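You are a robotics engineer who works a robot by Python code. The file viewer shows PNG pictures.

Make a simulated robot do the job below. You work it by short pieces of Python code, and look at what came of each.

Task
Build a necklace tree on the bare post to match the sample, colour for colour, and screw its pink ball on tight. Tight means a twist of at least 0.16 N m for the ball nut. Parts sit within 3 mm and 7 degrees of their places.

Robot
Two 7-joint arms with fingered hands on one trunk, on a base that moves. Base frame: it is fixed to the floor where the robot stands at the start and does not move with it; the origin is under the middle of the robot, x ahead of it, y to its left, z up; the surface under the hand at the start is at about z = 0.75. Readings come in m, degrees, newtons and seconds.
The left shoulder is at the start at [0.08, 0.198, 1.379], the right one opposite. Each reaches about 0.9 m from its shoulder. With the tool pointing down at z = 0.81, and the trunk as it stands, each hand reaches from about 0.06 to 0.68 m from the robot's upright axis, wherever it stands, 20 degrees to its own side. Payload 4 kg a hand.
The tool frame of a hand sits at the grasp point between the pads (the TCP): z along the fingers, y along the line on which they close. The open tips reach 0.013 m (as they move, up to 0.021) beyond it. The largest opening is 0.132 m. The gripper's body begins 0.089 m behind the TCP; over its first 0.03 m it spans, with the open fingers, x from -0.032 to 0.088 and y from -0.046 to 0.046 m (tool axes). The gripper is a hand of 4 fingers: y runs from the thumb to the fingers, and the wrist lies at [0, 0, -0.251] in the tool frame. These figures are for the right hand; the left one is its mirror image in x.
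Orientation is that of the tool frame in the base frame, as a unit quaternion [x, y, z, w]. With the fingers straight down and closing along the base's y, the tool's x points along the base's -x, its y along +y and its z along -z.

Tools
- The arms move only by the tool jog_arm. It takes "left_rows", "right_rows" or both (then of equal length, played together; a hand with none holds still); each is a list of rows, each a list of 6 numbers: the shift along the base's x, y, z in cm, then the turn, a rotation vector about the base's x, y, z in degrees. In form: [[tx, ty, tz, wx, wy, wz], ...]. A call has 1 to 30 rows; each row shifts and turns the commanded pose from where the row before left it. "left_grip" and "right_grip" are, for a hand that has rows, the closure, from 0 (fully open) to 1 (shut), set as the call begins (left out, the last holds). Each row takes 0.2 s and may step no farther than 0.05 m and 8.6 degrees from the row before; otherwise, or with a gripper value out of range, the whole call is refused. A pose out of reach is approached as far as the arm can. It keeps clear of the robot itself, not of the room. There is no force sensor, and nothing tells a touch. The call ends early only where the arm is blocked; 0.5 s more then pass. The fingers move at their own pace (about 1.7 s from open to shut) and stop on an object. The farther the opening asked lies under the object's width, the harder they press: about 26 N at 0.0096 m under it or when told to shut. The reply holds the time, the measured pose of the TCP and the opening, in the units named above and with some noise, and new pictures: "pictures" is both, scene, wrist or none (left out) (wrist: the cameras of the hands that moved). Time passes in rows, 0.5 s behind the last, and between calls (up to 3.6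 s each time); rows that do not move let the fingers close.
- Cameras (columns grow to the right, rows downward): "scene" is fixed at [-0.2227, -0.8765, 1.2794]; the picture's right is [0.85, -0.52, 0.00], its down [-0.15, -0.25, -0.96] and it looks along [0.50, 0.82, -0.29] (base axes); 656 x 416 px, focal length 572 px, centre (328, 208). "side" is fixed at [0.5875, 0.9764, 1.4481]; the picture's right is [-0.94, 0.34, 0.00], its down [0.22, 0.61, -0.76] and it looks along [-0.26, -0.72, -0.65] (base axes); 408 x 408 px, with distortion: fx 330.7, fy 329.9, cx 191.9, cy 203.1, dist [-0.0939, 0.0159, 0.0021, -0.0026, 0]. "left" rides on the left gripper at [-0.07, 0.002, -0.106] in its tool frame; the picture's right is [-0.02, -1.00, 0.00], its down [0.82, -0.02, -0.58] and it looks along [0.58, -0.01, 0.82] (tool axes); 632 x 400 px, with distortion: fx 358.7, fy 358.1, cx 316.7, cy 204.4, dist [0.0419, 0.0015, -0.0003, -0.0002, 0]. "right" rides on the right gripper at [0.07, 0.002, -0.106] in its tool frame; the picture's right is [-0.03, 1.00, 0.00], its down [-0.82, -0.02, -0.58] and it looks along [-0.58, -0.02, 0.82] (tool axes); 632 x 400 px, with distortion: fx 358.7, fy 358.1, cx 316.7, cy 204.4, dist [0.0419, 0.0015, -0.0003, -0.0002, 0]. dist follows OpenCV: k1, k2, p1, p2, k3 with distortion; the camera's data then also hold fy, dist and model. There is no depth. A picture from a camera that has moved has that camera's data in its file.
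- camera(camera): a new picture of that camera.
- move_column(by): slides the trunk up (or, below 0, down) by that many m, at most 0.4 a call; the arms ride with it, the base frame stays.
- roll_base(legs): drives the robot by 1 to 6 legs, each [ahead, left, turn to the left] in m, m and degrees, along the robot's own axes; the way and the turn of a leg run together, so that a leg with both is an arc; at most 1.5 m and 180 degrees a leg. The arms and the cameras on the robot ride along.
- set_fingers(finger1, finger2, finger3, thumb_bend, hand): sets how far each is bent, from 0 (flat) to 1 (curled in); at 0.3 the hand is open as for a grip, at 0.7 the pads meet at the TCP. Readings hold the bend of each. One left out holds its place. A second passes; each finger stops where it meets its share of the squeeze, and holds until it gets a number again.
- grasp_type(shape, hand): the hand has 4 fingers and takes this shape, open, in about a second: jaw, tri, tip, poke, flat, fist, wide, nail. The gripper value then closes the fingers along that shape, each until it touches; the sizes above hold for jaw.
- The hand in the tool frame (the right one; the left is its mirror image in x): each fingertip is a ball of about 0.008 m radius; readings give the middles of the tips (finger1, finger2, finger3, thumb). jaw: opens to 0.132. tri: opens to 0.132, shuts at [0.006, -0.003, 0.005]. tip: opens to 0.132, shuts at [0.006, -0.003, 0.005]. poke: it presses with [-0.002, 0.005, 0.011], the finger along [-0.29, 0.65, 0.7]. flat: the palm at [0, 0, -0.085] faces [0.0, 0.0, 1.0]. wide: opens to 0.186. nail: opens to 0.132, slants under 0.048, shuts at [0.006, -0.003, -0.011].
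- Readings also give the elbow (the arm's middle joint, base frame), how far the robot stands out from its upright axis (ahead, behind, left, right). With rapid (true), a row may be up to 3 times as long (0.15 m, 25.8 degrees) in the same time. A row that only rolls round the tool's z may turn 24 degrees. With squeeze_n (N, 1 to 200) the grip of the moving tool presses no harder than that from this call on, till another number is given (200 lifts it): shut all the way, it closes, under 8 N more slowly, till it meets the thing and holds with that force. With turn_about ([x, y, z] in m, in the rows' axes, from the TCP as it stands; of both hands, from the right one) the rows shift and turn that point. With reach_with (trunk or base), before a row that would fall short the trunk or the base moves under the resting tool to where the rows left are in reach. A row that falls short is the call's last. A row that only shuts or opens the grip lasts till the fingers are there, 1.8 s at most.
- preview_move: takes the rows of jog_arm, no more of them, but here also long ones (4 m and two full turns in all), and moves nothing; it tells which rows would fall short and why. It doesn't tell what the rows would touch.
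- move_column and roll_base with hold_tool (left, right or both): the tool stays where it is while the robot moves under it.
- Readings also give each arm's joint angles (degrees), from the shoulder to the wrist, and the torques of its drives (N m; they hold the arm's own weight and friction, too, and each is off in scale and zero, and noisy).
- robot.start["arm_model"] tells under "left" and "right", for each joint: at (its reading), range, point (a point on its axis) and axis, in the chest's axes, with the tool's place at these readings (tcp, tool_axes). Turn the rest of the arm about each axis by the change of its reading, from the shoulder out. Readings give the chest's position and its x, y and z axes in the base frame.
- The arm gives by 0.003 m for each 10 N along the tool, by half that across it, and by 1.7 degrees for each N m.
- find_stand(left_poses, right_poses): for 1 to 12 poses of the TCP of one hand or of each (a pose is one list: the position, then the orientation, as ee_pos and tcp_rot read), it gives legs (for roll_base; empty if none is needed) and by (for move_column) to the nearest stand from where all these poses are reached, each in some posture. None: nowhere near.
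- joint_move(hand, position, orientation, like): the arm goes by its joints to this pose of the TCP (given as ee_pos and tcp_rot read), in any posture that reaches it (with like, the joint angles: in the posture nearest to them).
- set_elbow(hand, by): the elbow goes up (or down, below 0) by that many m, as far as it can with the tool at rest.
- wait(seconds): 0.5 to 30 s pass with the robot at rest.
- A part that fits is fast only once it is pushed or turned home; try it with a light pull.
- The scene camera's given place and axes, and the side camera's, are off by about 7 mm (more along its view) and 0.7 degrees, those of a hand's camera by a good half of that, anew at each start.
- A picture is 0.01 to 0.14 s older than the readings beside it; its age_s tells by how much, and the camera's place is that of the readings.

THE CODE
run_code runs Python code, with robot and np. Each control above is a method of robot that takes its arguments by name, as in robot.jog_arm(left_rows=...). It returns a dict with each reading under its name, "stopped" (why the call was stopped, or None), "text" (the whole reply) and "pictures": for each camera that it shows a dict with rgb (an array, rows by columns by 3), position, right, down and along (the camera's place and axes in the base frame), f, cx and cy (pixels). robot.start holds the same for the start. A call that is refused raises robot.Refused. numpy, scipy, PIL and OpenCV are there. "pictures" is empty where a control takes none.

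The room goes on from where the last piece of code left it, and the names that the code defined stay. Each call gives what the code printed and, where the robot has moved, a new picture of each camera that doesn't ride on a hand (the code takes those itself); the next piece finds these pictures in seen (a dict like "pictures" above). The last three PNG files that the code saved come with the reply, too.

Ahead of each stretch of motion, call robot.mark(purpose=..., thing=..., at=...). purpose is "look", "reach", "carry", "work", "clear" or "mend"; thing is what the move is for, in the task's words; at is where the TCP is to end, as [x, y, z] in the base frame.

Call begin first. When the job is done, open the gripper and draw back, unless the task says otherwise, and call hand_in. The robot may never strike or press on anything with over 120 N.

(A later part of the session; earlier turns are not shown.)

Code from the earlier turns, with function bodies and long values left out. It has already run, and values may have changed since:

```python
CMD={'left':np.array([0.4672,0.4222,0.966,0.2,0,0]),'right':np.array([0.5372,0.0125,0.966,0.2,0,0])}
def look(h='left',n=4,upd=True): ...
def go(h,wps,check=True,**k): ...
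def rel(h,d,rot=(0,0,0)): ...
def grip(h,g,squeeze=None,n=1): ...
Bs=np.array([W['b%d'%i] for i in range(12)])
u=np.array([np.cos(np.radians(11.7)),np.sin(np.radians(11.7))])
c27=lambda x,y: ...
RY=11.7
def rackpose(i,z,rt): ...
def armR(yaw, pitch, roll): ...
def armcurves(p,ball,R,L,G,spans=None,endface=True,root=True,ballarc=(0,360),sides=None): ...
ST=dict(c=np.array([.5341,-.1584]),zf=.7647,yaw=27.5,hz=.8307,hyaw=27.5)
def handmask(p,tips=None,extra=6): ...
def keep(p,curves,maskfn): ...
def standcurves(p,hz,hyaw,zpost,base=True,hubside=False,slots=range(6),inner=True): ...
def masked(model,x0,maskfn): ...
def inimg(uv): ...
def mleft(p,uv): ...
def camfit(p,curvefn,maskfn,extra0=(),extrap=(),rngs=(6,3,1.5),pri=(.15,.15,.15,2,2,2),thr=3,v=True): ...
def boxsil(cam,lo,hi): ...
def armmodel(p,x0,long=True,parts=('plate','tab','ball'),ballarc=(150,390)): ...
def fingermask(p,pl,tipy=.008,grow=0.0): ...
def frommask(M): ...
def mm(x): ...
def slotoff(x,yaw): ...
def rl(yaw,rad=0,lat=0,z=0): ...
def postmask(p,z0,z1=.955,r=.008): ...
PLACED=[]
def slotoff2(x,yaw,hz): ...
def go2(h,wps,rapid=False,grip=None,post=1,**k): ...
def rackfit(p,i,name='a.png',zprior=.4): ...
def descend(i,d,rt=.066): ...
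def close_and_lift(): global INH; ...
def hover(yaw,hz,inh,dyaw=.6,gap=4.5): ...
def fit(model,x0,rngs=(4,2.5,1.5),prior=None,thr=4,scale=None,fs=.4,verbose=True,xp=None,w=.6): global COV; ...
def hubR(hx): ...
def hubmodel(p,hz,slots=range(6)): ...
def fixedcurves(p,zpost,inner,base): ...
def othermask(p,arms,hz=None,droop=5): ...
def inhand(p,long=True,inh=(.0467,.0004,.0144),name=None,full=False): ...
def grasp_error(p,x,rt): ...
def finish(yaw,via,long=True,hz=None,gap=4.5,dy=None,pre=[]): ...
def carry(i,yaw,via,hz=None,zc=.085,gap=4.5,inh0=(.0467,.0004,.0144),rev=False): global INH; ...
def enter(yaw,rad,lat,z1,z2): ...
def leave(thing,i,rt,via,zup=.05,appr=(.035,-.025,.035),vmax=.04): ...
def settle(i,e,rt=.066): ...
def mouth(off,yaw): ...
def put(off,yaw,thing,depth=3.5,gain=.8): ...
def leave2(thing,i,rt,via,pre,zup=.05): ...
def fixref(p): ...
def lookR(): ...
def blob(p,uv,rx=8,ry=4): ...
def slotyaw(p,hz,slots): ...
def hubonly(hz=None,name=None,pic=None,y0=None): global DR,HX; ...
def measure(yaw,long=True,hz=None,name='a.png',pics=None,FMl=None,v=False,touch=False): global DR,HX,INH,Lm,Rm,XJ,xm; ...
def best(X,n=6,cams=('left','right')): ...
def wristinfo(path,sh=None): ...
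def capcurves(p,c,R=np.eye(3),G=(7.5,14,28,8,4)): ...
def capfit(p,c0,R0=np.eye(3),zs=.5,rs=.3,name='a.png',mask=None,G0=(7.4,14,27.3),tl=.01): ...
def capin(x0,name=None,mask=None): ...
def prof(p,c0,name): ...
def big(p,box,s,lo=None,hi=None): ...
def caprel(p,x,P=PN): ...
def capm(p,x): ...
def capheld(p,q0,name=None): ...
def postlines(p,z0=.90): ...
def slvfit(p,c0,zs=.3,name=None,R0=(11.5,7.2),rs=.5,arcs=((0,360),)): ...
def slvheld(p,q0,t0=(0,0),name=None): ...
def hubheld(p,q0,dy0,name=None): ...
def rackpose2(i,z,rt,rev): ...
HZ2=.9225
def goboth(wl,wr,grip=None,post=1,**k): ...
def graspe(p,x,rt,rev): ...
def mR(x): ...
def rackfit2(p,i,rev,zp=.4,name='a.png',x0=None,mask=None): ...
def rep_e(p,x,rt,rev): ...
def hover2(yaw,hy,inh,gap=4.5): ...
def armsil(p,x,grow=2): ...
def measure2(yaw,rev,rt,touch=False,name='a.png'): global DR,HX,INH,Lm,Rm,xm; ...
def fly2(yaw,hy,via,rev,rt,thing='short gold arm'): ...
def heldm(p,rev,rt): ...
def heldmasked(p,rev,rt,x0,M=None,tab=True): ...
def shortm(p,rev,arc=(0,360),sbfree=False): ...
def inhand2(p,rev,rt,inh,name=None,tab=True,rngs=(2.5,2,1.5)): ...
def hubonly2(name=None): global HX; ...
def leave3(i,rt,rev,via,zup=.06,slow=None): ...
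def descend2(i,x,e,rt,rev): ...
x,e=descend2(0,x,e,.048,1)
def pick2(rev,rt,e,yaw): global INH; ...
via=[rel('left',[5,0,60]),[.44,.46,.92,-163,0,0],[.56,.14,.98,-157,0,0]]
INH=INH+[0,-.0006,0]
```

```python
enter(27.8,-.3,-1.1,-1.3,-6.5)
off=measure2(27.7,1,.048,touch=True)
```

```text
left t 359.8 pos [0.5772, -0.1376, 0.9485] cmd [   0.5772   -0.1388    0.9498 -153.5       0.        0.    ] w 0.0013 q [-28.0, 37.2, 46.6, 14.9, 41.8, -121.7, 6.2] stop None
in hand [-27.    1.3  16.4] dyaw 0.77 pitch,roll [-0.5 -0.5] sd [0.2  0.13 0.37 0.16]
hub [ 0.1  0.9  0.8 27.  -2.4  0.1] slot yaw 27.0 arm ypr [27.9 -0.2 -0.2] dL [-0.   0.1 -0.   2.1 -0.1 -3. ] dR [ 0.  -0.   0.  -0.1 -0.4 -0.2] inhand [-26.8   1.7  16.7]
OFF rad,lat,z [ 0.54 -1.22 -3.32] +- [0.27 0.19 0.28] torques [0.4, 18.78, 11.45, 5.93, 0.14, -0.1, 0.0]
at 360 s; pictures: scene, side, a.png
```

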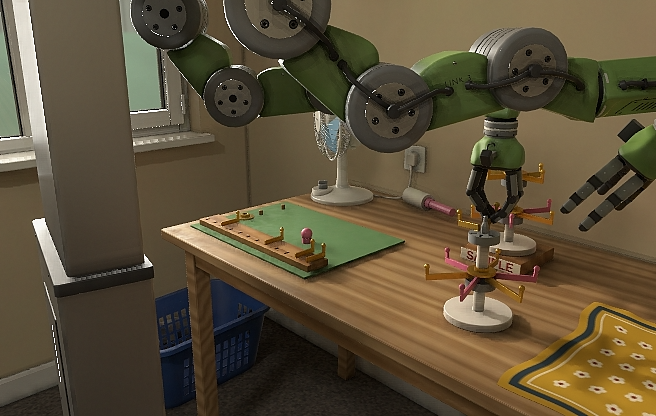

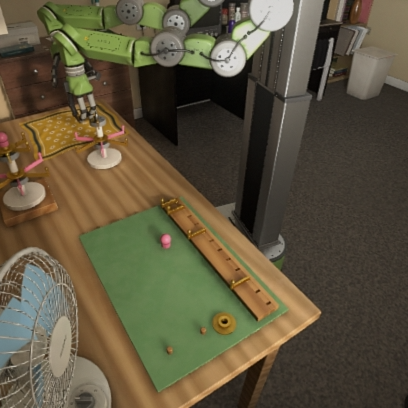

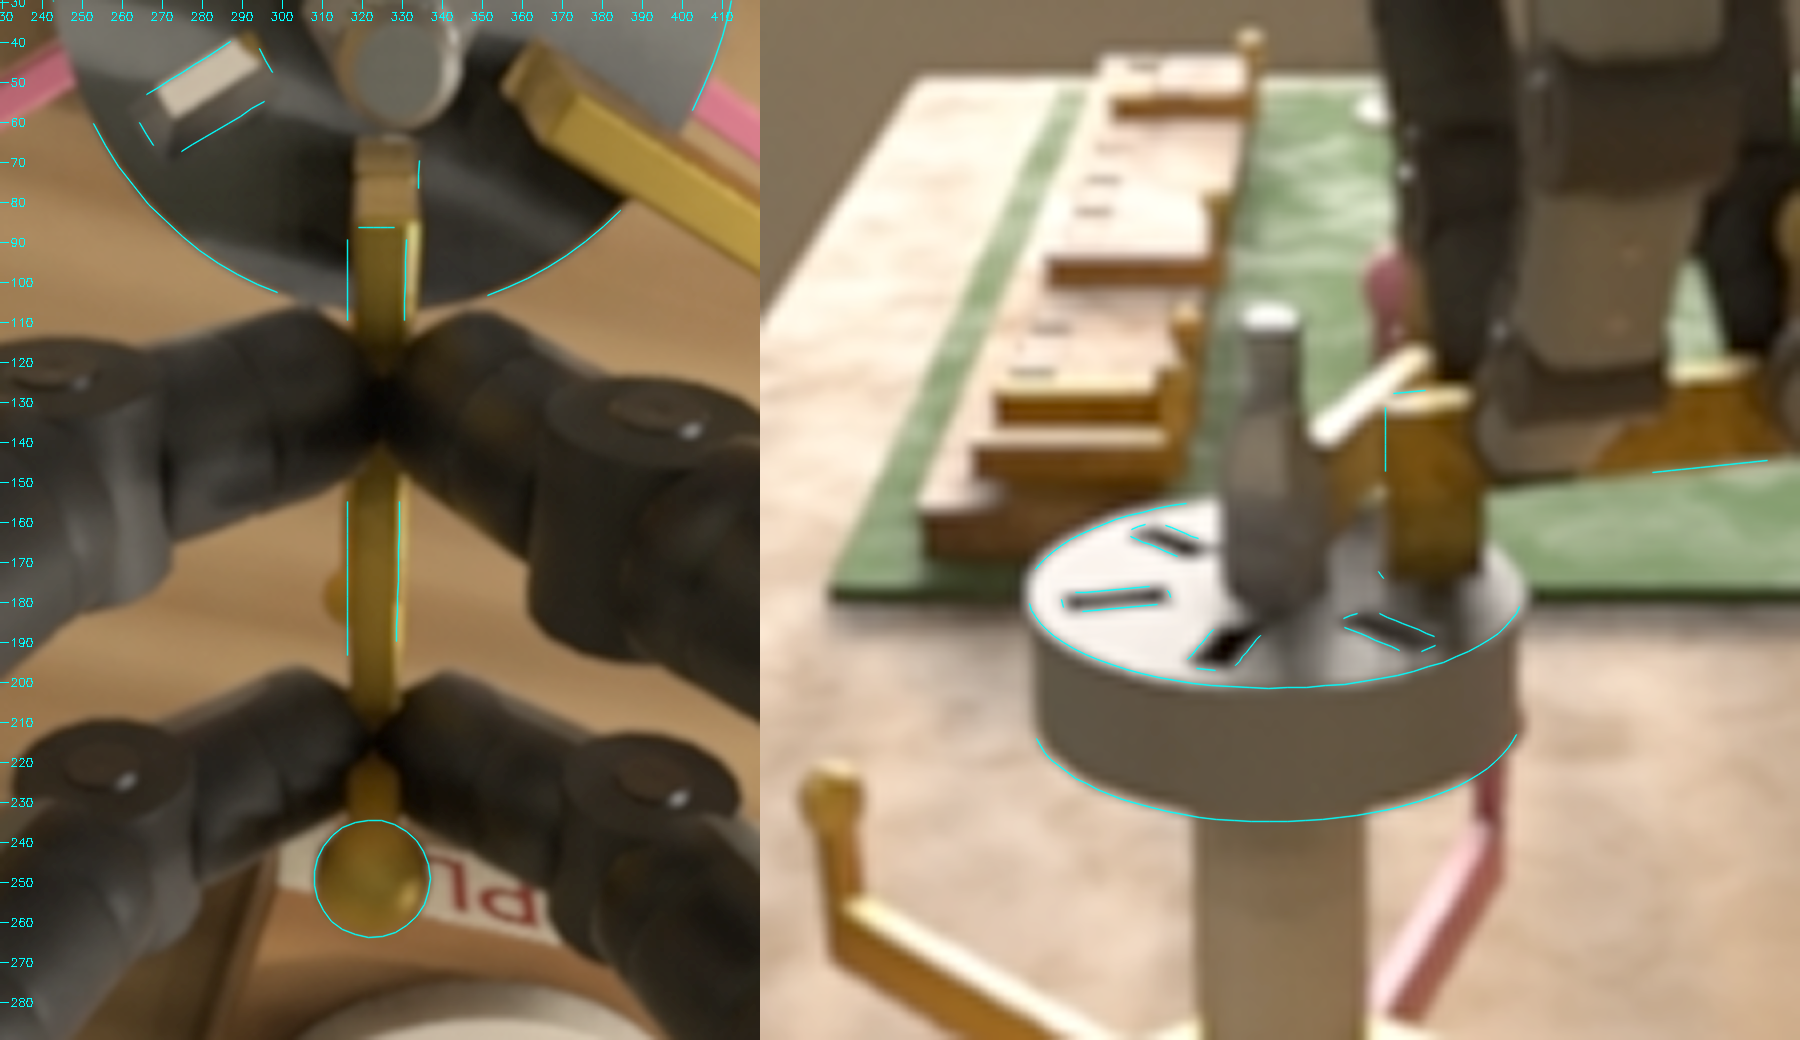

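```python
robot.mark(purpose='work',thing='short gold arm',at=[0.5772,-0.1388,0.938])
print(CMD['left'])
go('left',[rel('left',[0,0,-11.8])],vmax=.004,post=1)
r=measure2(27.3,1,.048,touch=True)
print(r)
```

```text
[   0.5772   -0.1388    0.9498 -153.5       0.        0.    ]
left t 360.9 pos [0.5774, -0.1382, 0.9383] cmd [   0.5772   -0.1388    0.938  -153.5       0.        0.    ] w 0.0013 q [-28.0, 36.9, 45.2, 15.5, 40.9, -120.1, 5.3] stop None
in hand [-26.6   1.8  17. ] dyaw 1.29 pitch,roll [-0.2 -0.6] sd [0.19 0.14 0.37 0.16]
hub [ 0.4  1.1  0.9 27.5 -2.4  2.2] slot yaw 27.5 arm ypr [27.8 -0.  -0.6] dL [-0.   0.1  0.   2.  -0.2 -1.4] dR [ 0.   0.   0.   0.  -0.4 -0. ] inhand [-26.6   1.8  17.1]
OFF rad,lat,z [  0.85  -1.11 -13.91] +- [0.23 0.18 0.24] torques [-0.09, 18.6, 11.18, 6.17, 0.06, -0.05, -0.04]
[  0.8462  -1.1124 -13.911 ]
at 361 s; pictures: scene, side, a.png
```

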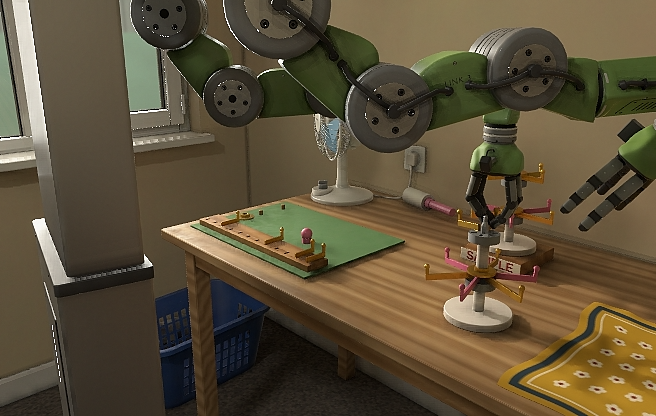

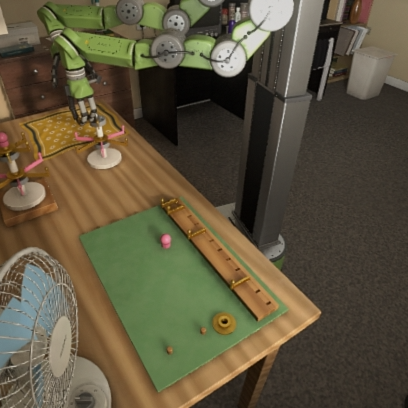

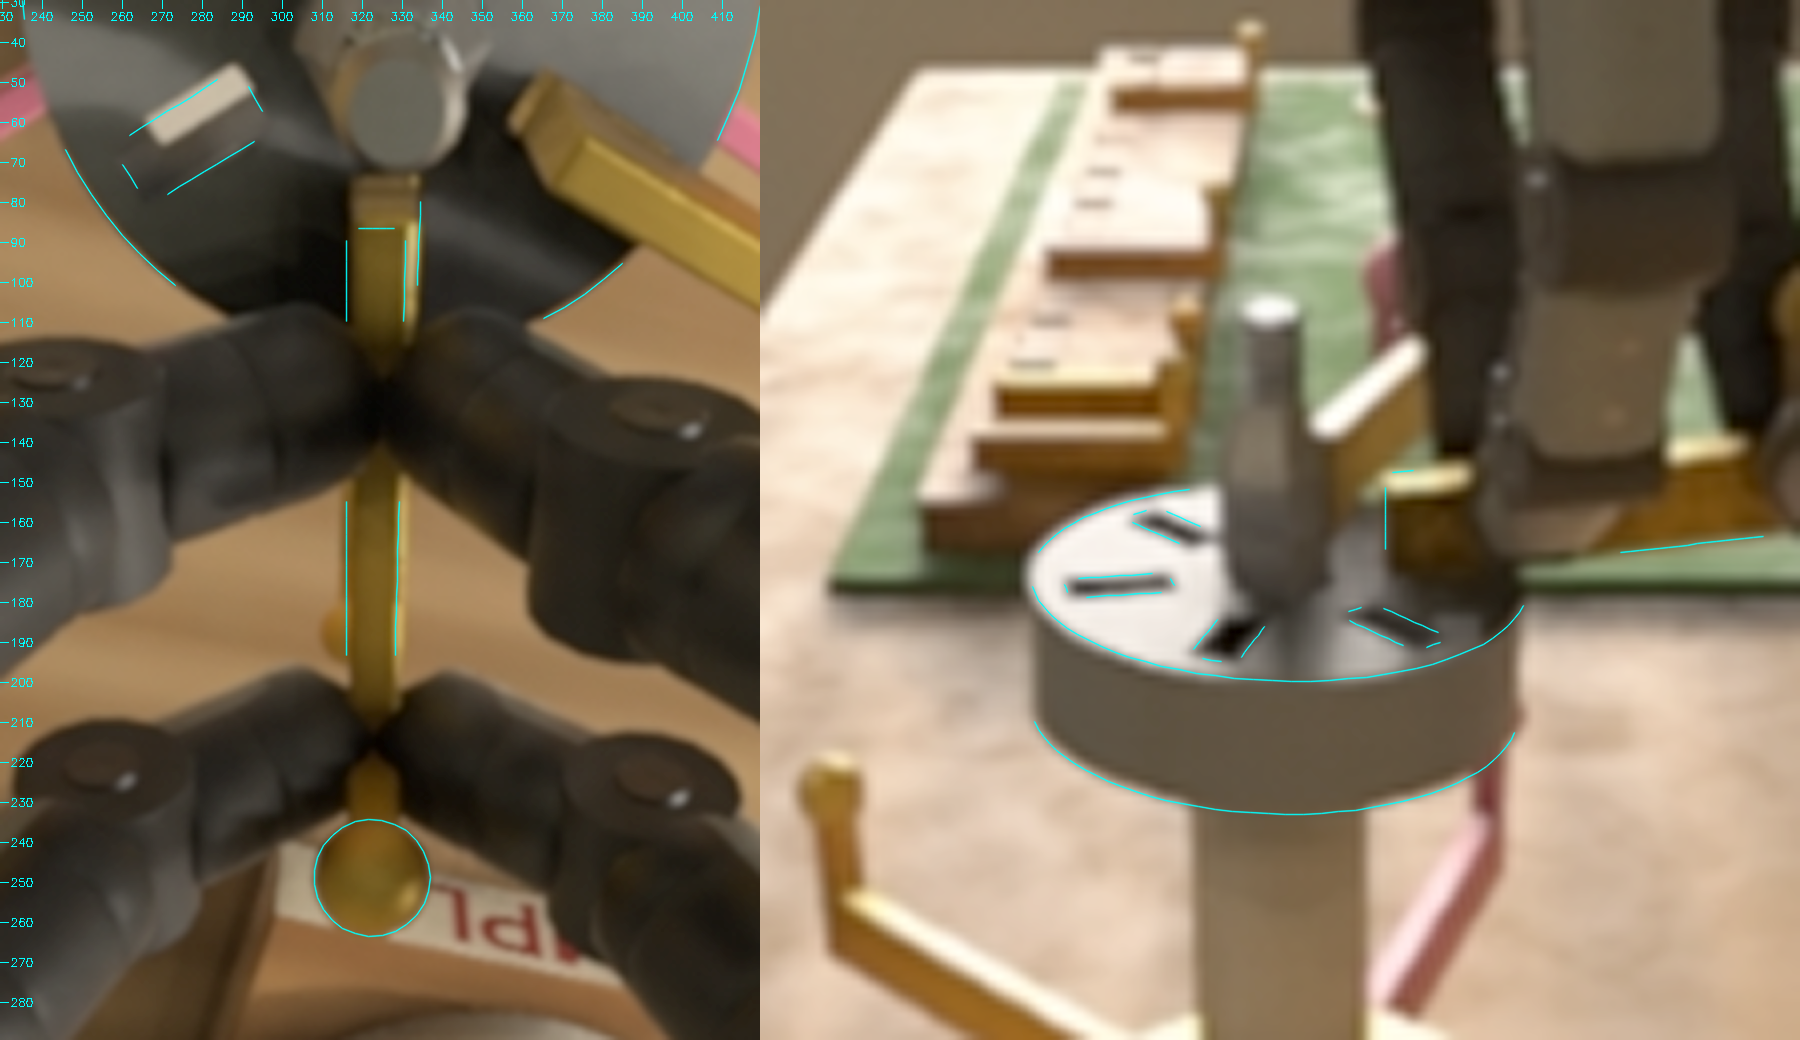

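```python
import inspect
PLACED.append((27.3,HZ2,False))
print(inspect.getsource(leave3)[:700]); print(Bs[[2,7,10,11]],RY,u)
x,e=leave3(2,.048,1,[[.56,.14,.98,-157,0,0],[.44,.42,.91,-163,0,0],[.35,.51,.845,-167,0,0]])
```

```text
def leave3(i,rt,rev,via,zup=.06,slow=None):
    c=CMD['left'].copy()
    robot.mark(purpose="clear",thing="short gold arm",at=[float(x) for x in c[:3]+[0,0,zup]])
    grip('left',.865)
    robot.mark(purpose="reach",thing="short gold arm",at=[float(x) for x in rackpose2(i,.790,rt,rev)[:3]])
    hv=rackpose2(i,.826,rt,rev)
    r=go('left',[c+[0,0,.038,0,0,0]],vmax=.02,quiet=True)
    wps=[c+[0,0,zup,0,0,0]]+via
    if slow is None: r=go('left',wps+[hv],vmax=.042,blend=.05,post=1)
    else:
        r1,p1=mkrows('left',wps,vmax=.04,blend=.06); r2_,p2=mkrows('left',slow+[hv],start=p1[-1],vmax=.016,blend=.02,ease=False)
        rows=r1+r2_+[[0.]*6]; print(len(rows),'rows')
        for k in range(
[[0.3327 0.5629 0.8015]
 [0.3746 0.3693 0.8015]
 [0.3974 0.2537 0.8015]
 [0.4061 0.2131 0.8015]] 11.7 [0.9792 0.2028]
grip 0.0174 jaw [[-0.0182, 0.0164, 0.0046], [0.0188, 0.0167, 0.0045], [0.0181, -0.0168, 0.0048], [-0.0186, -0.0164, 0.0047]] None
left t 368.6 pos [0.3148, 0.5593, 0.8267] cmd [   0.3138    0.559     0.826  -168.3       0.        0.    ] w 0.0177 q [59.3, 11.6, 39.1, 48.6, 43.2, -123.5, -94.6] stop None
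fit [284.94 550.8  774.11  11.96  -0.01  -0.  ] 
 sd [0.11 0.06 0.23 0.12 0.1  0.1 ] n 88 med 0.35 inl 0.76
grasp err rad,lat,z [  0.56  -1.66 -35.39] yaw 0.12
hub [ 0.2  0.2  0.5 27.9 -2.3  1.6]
at 369 s; pictures: scene, side, a.png, b.png
```

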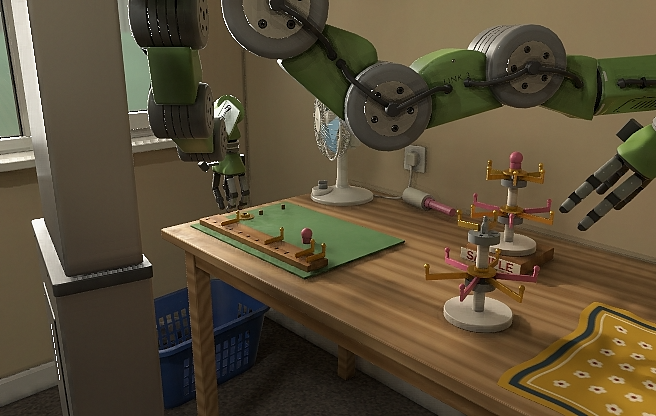

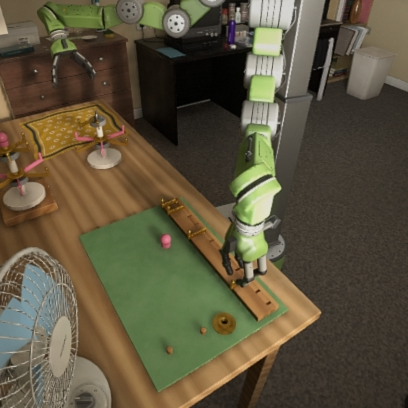

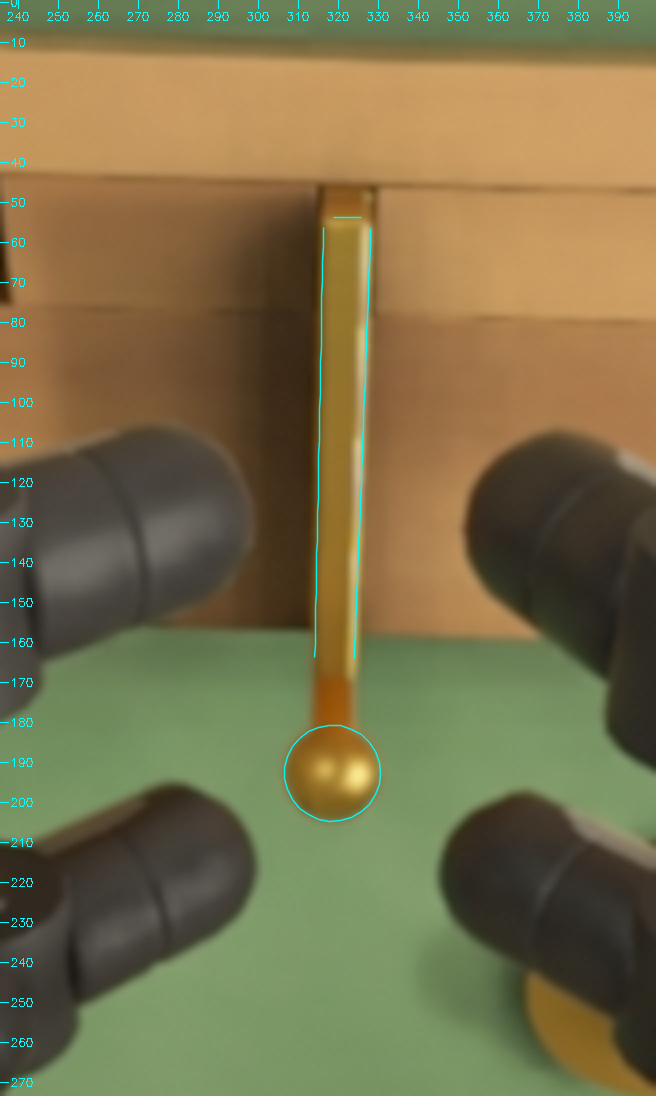

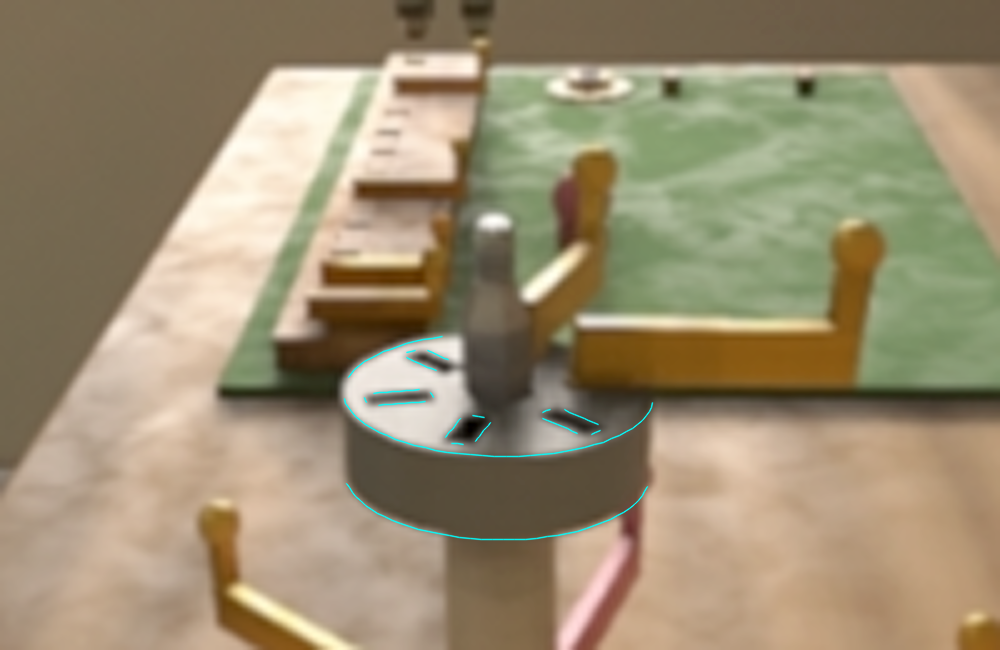

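```python
x,e=descend2(2,x,e,.048,1)
```

```text
left t 369.7 pos [0.3152, 0.5577, 0.791] cmd [   0.3147    0.5575    0.7909 -168.3       0.        0.    ] w 0.0177 q [59.2, 13.5, 33.5, 47.2, 38.9, -115.9, -98.8] stop None
[0.49, 13.88, 10.65, 6.03, -0.09, 0.0, -0.08]
fit [284.79 552.05 773.95  11.58  -0.02   0.02] 
 sd [0.13 0.06 0.37 0.11 0.1  0.1 ] n 75 med 0.43 inl 0.61
grasp err rad,lat,z [-1.05 -0.92 -0.82] yaw -0.32
at 370 s; pictures: scene, side, a.png
```

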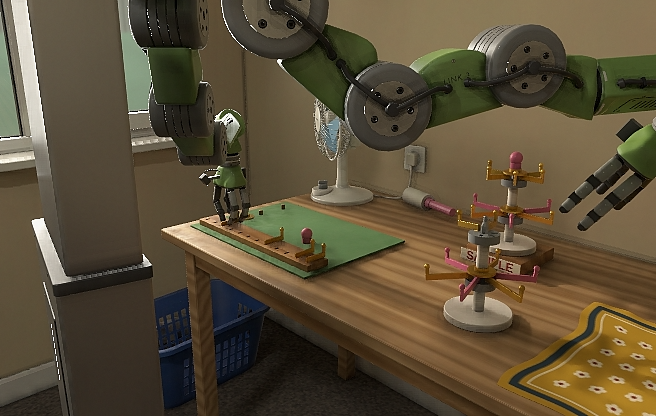

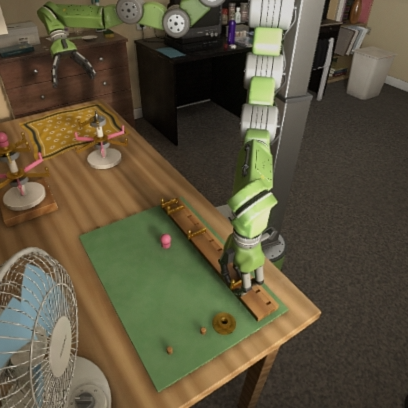

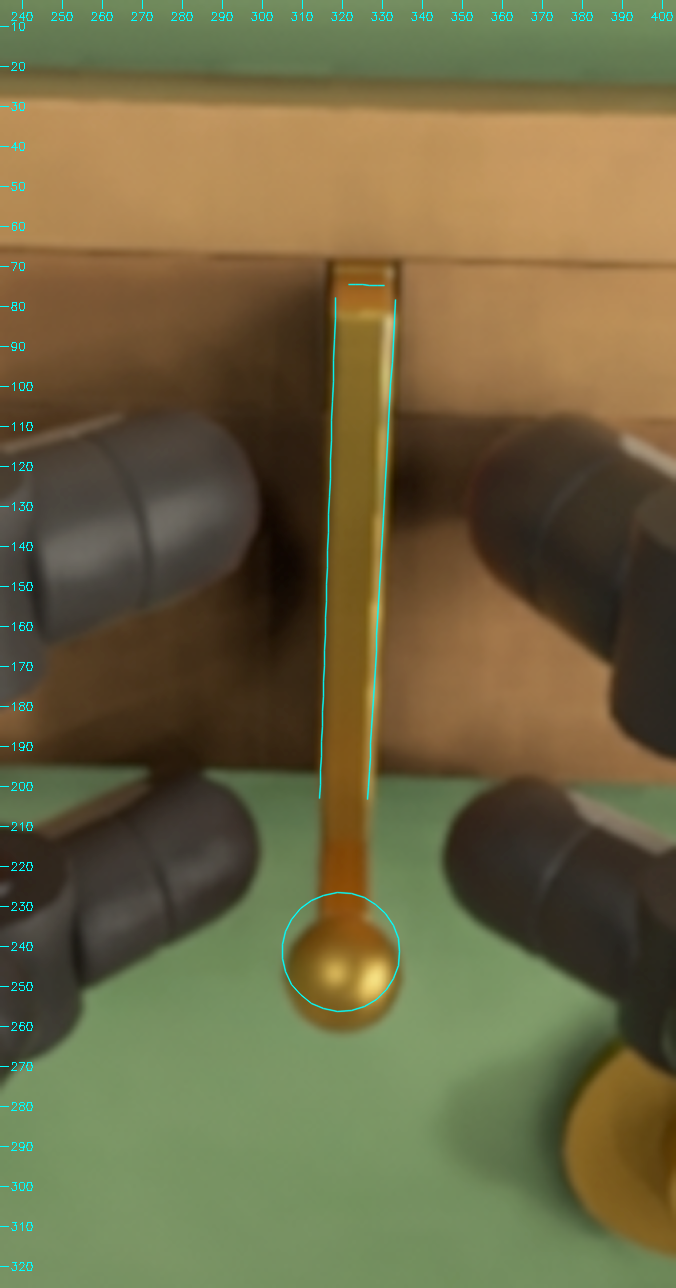

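```python
p=look(n=5); x0=x.copy(); print(x0); x0[:2]+=u*(.002 if x0[0]<10 else 2)
x=rackfit2(p,2,1,zp=.7,x0=x0); e=rep_e(p,x,.048,1)
```

```text
[284.7872 552.0495 773.9463  11.5819  -0.0247   0.0248]
fit [287.4  552.58 774.01  11.89  -0.04  -0.  ] 
 sd [0.12 0.06 0.19 0.09 0.1  0.1 ] n 91 med 0.39 inl 0.77
grasp err rad,lat,z [ 1.61 -0.77 -0.75] yaw -0.02
at 370 s; pictures: a.png
```

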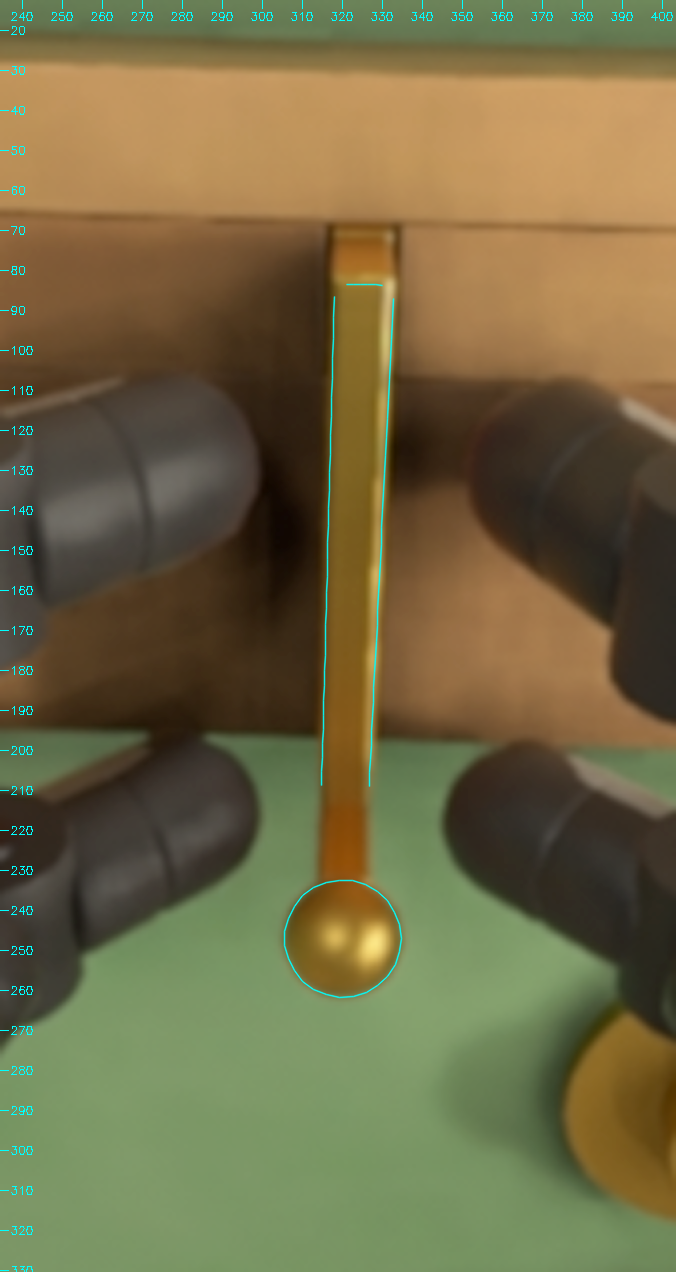

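```python
dy=pick2(1,.048,e,147.5)
```

```text
grip 0.0005 jaw [[-0.0181, 0.007, 0.0047], [0.0181, 0.0077, 0.0052], [0.0184, -0.0081, 0.0042], [-0.0188, -0.0068, 0.0049]] None
guess [-28.4   1.   15. ]
in hand [-28.8   1.8  15.5] dyaw 1.95 pitch,roll [-0.5 -0. ] sd [0.06 0.04 0.15 0.13]
at 373 s; pictures: scene, side, c.png
```

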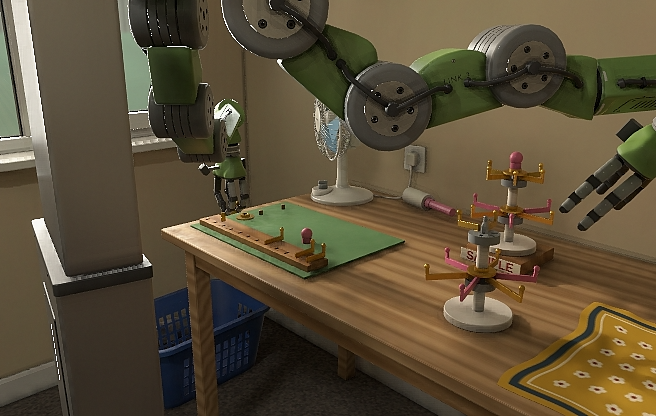

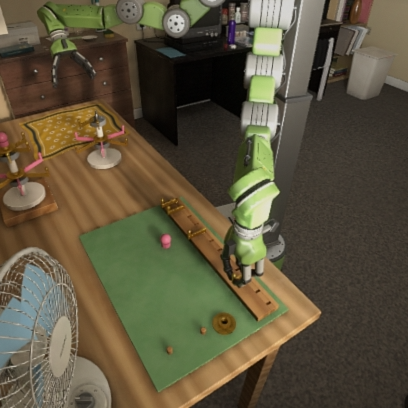

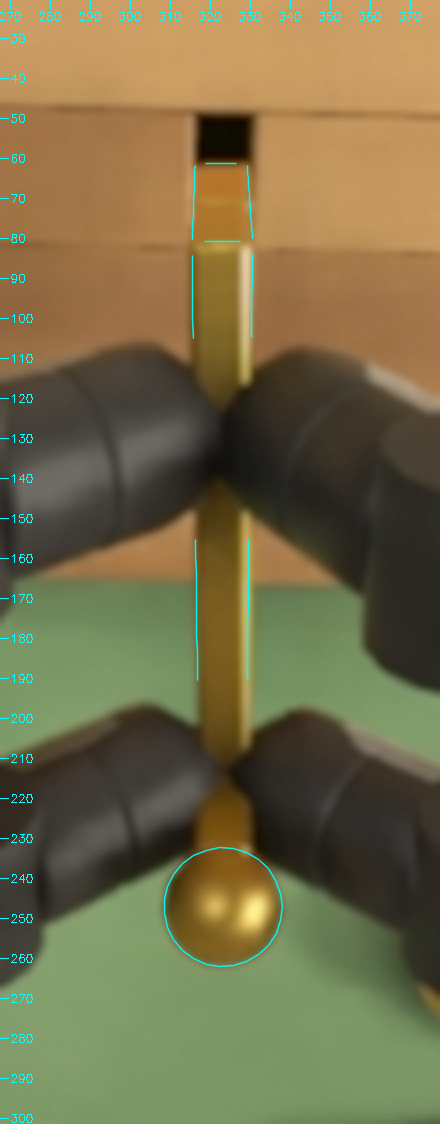

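```python
INH=np.array([-.0286,.0016,.0155])
off=fly2(147.7,-34.1,[[.325,.545,.86,-163,0,0],[.42,.36,.95,-122,0,0],[.475,.06,1.0,-62,0,0]],1,.048)
```

```text
21 [[0.493, 59.125, 0.241, 0.548], [0.45, 47.828, 0.161, 0.478], [0.413, 28.947, 0.105, 0.426], [0.394, 6.979, 0.078, 0.401], [0.428, -14.357, 0.06, 0.432], [0.5, -31.621, 0.068, 0.504]]
left t 378.0 pos [0.4933, -0.1316, 0.9741] cmd [  0.4936  -0.1333   0.973  -34.1      0.       0.    ] w 0.0005 q [-32.0, 11.1, 74.6, 21.5, 51.1, -136.4, 139.0] stop None
left t 379.1 pos [0.4936, -0.1321, 0.9572] cmd [  0.4936  -0.1333   0.957  -34.1      0.       0.    ] w 0.0005 q [-32.0, 10.8, 72.2, 22.6, 49.2, -133.8, 137.1] stop None
in hand [-28.4   2.   16.2] dyaw 2.14 pitch,roll [-0.1 -0.1] sd [0.07 0.05 0.18 0.1 ]
hub [ 0.2  0.4  0.7 27.7 -2.8  1.6] slot yaw 147.7 arm ypr [148.  -0.  -0.] dL [ 0.   0.  -0.   1.5  0.1  0.5] dR [ 0.1  0.   0.   0.2 -0.6 -0.1] inhand [-28.3   2.   16.3]
OFF rad,lat,z [ 0.56 -0.24  4.03] +- [0.12 0.11 0.24] torques [0.03, 14.44, 11.43, 6.06, -0.05, 0.03, -0.03]
at 379 s; pictures: scene, side, a.png
```

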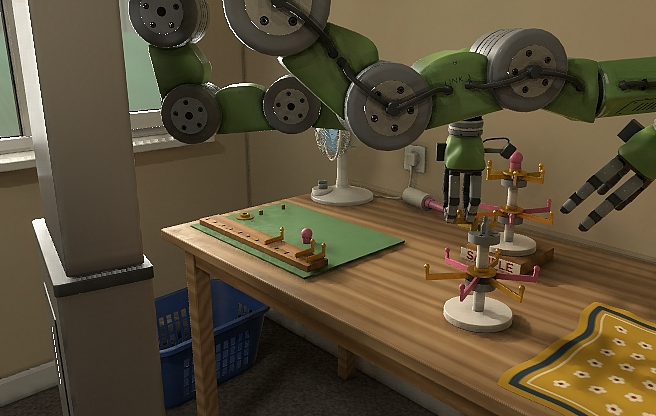

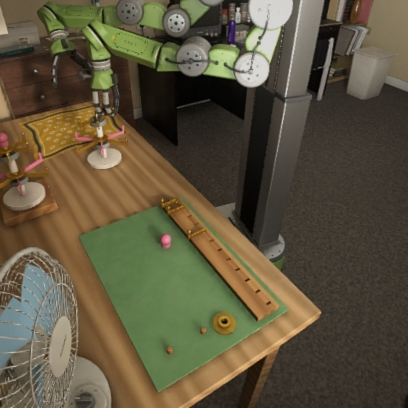

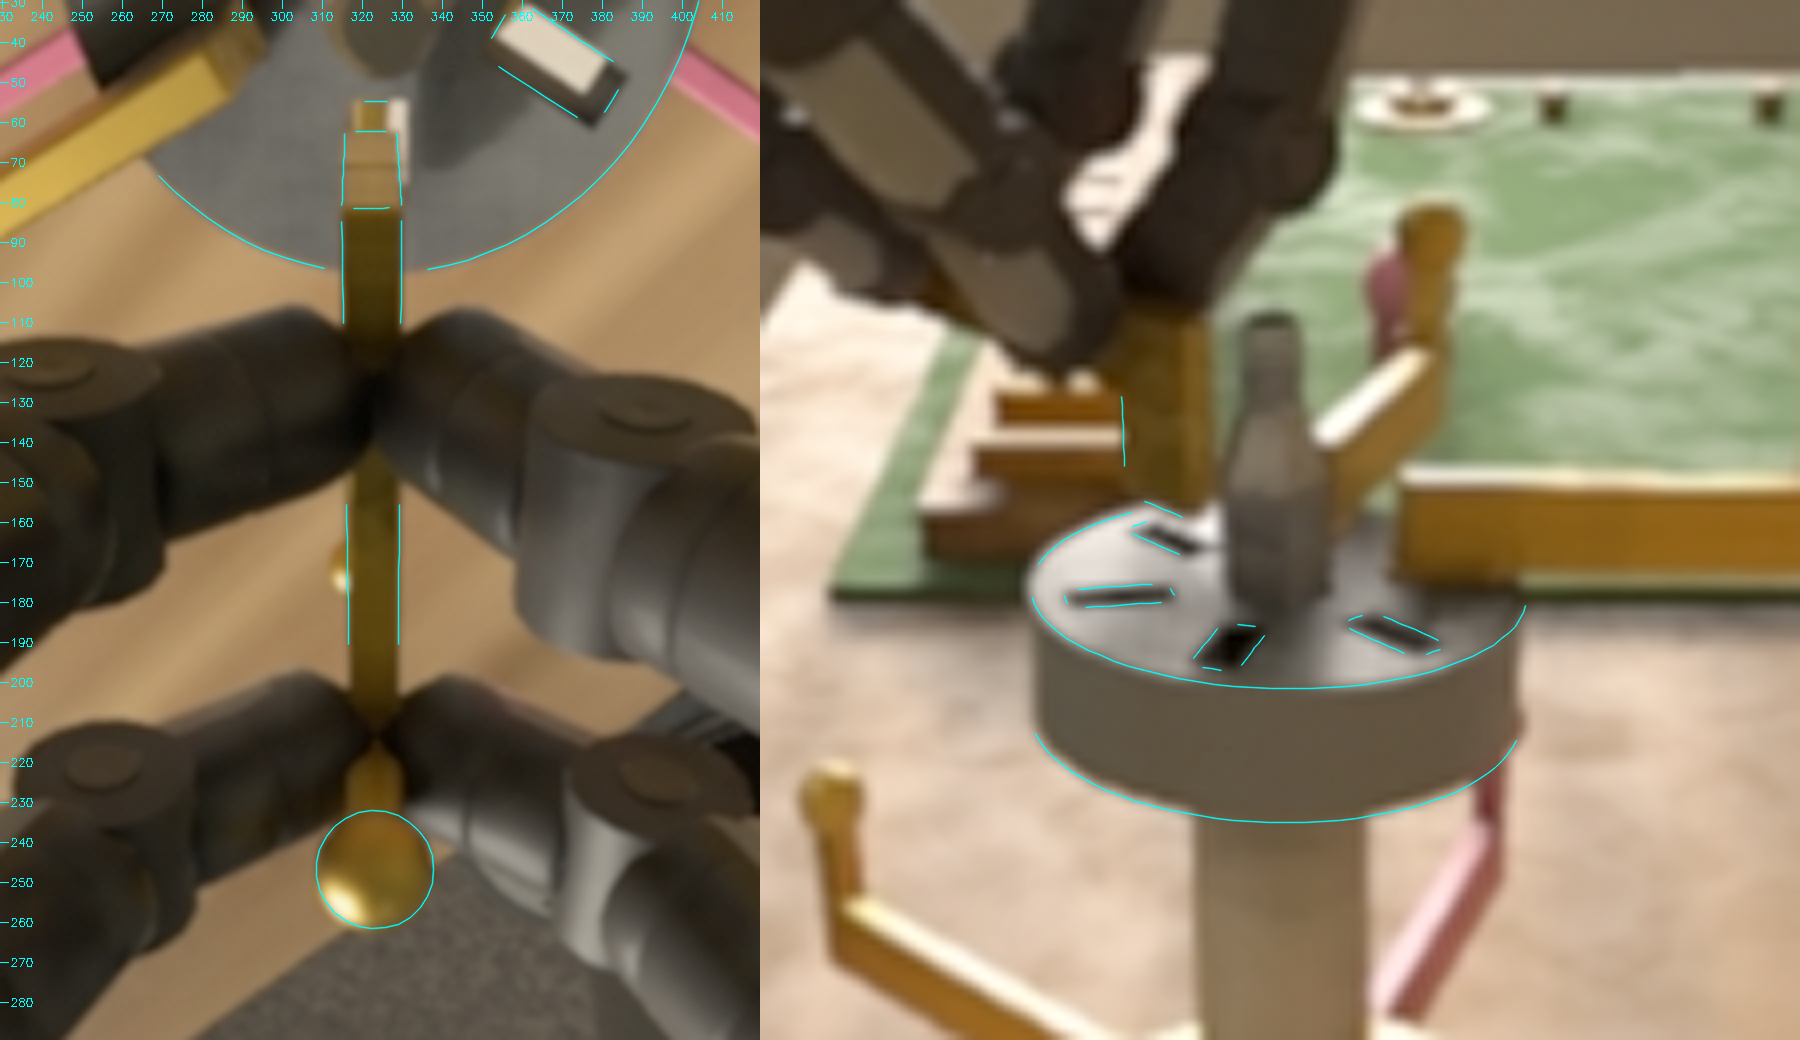

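```python
off[1]=-.6
put(off,147.7,'short gold arm',gain=.75)
off=measure2(147.7,1,.048,touch=True)
```

```text
at mouth [ 0.57 -0.83  0.  ]
left t 380.6 pos [0.4946, -0.1333, 0.9491] cmd [  0.4936  -0.1341   0.9495 -34.1      0.       0.    ] w 0.0005 q [-32.1, 10.6, 71.2, 23.2, 48.4, -132.4, 136.4] stop None
in hand [-28.3   1.9  16.3] dyaw 1.99 pitch,roll [-0.   0.1] sd [0.18 0.12 0.36 0.12]
hub [ 0.2  0.8  0.8 28.1 -2.   0.5] slot yaw 148.1 arm ypr [147.9   0.1   0.1] dL [ 0.   0.  -0.   0.3  1.  -0.9] dR [ 0.   0.   0.   0.  -0.3 -0.1] inhand [-28.3   1.9  16.4]
OFF rad,lat,z [ 0.3   0.31 -3.65] +- [0.46 0.18 0.61] torques [-0.29, 14.38, 11.32, 6.03, 0.04, 0.05, -0.03]
at 381 s; pictures: scene, side, a.png
```

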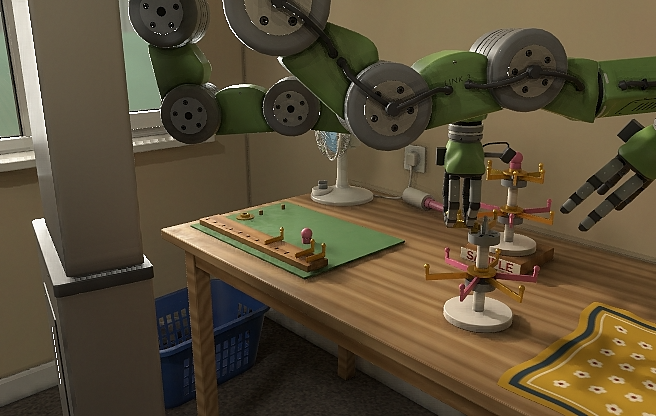

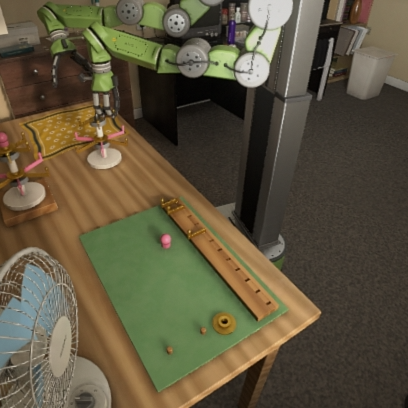

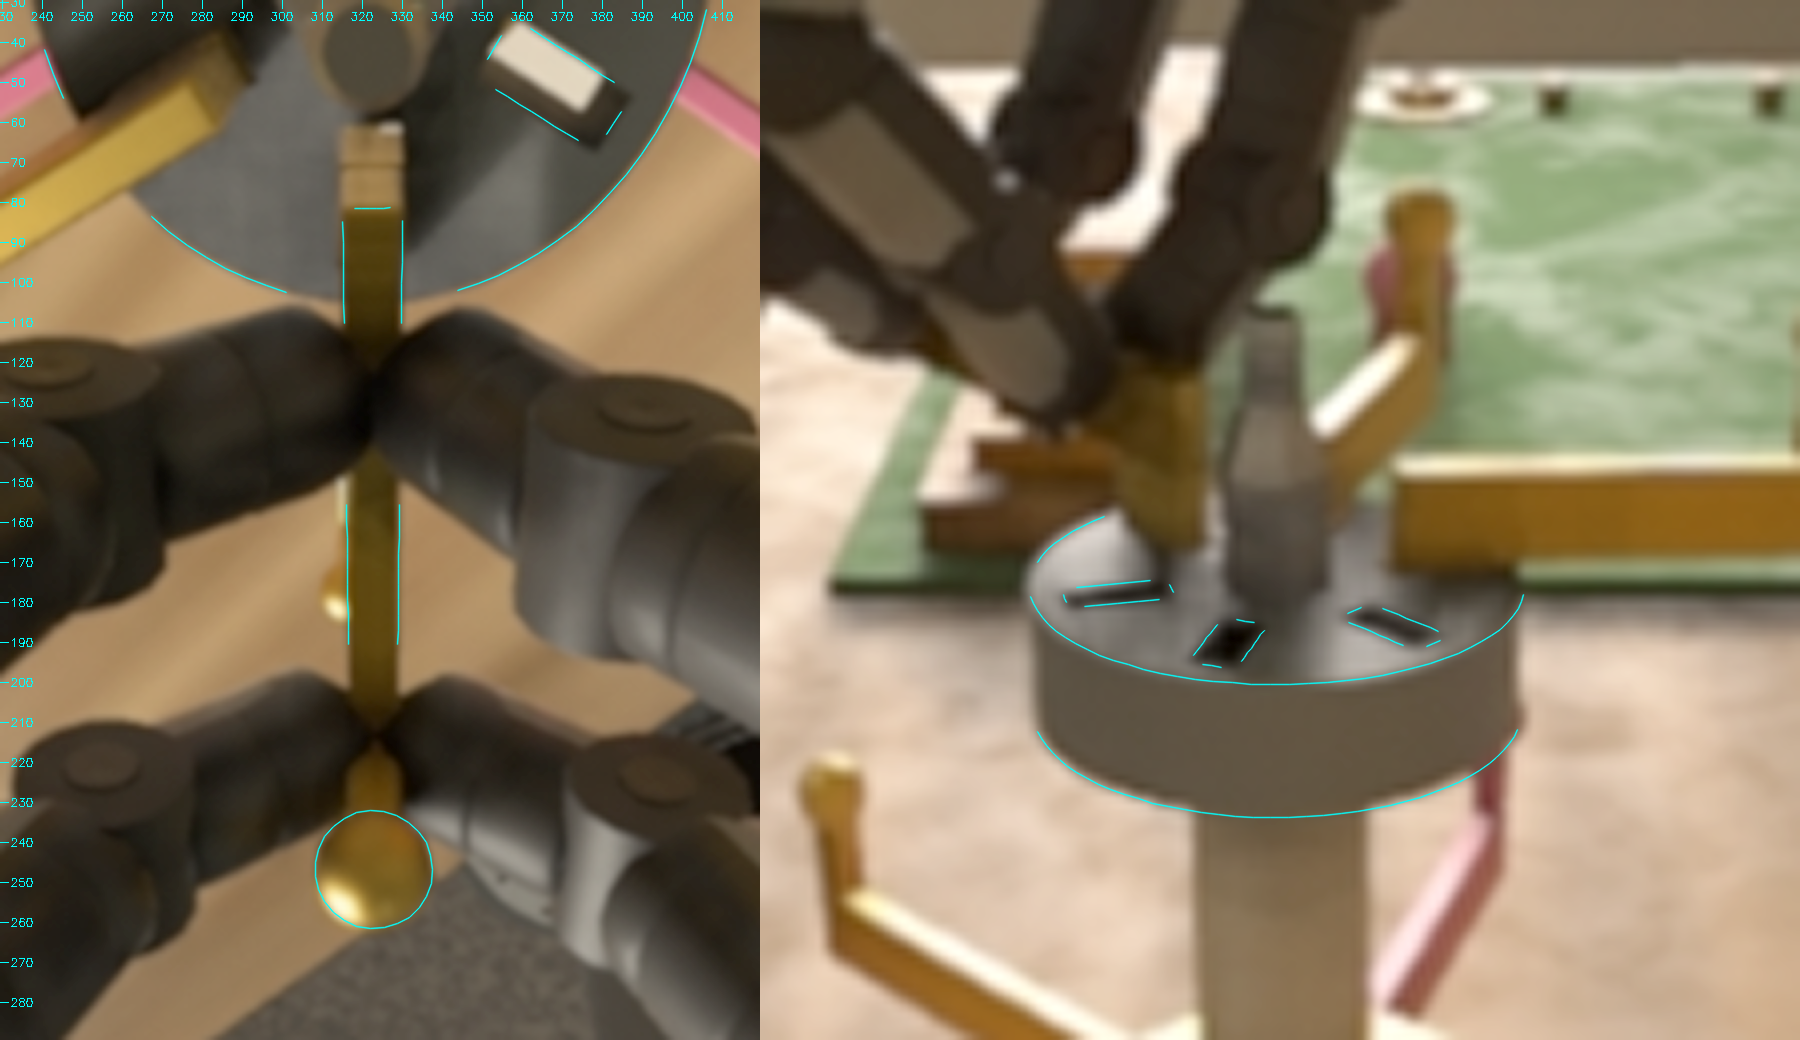

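```python
go('left',[rel('left',[0,0,-11.0])],vmax=.004,post=1)
off=measure2(147.7,1,.048,touch=True)
```

```text
left t 381.8 pos [0.4939, -0.1347, 0.9399] cmd [  0.4936  -0.1341   0.9385 -34.1      0.       0.    ] w 0.0005 q [-32.1, 10.7, 69.5, 23.7, 47.1, -130.6, 135.2] stop None
in hand [-28.4   1.8  16.1] dyaw 1.75 pitch,roll [ 0.1 -0. ] sd [0.18 0.12 0.36 0.13]
hub [ 0.5  0.8  0.7 28.  -0.5 -0.1] slot yaw 148.0 arm ypr [147.6  -0.1  -0. ] dL [-0.   0.  -0.  -0.8  2.   0.2] dR [ 0.   0.   0.   0.2  0.  -0.1] inhand [-28.5   1.8  15.9]
OFF rad,lat,z [ -0.89   0.45 -12.59] +- [0.46 0.2  0.58] torques [0.22, 14.81, 10.8, 5.59, 0.0, 0.13, -0.1]
at 382 s; pictures: scene, side, a.png
```

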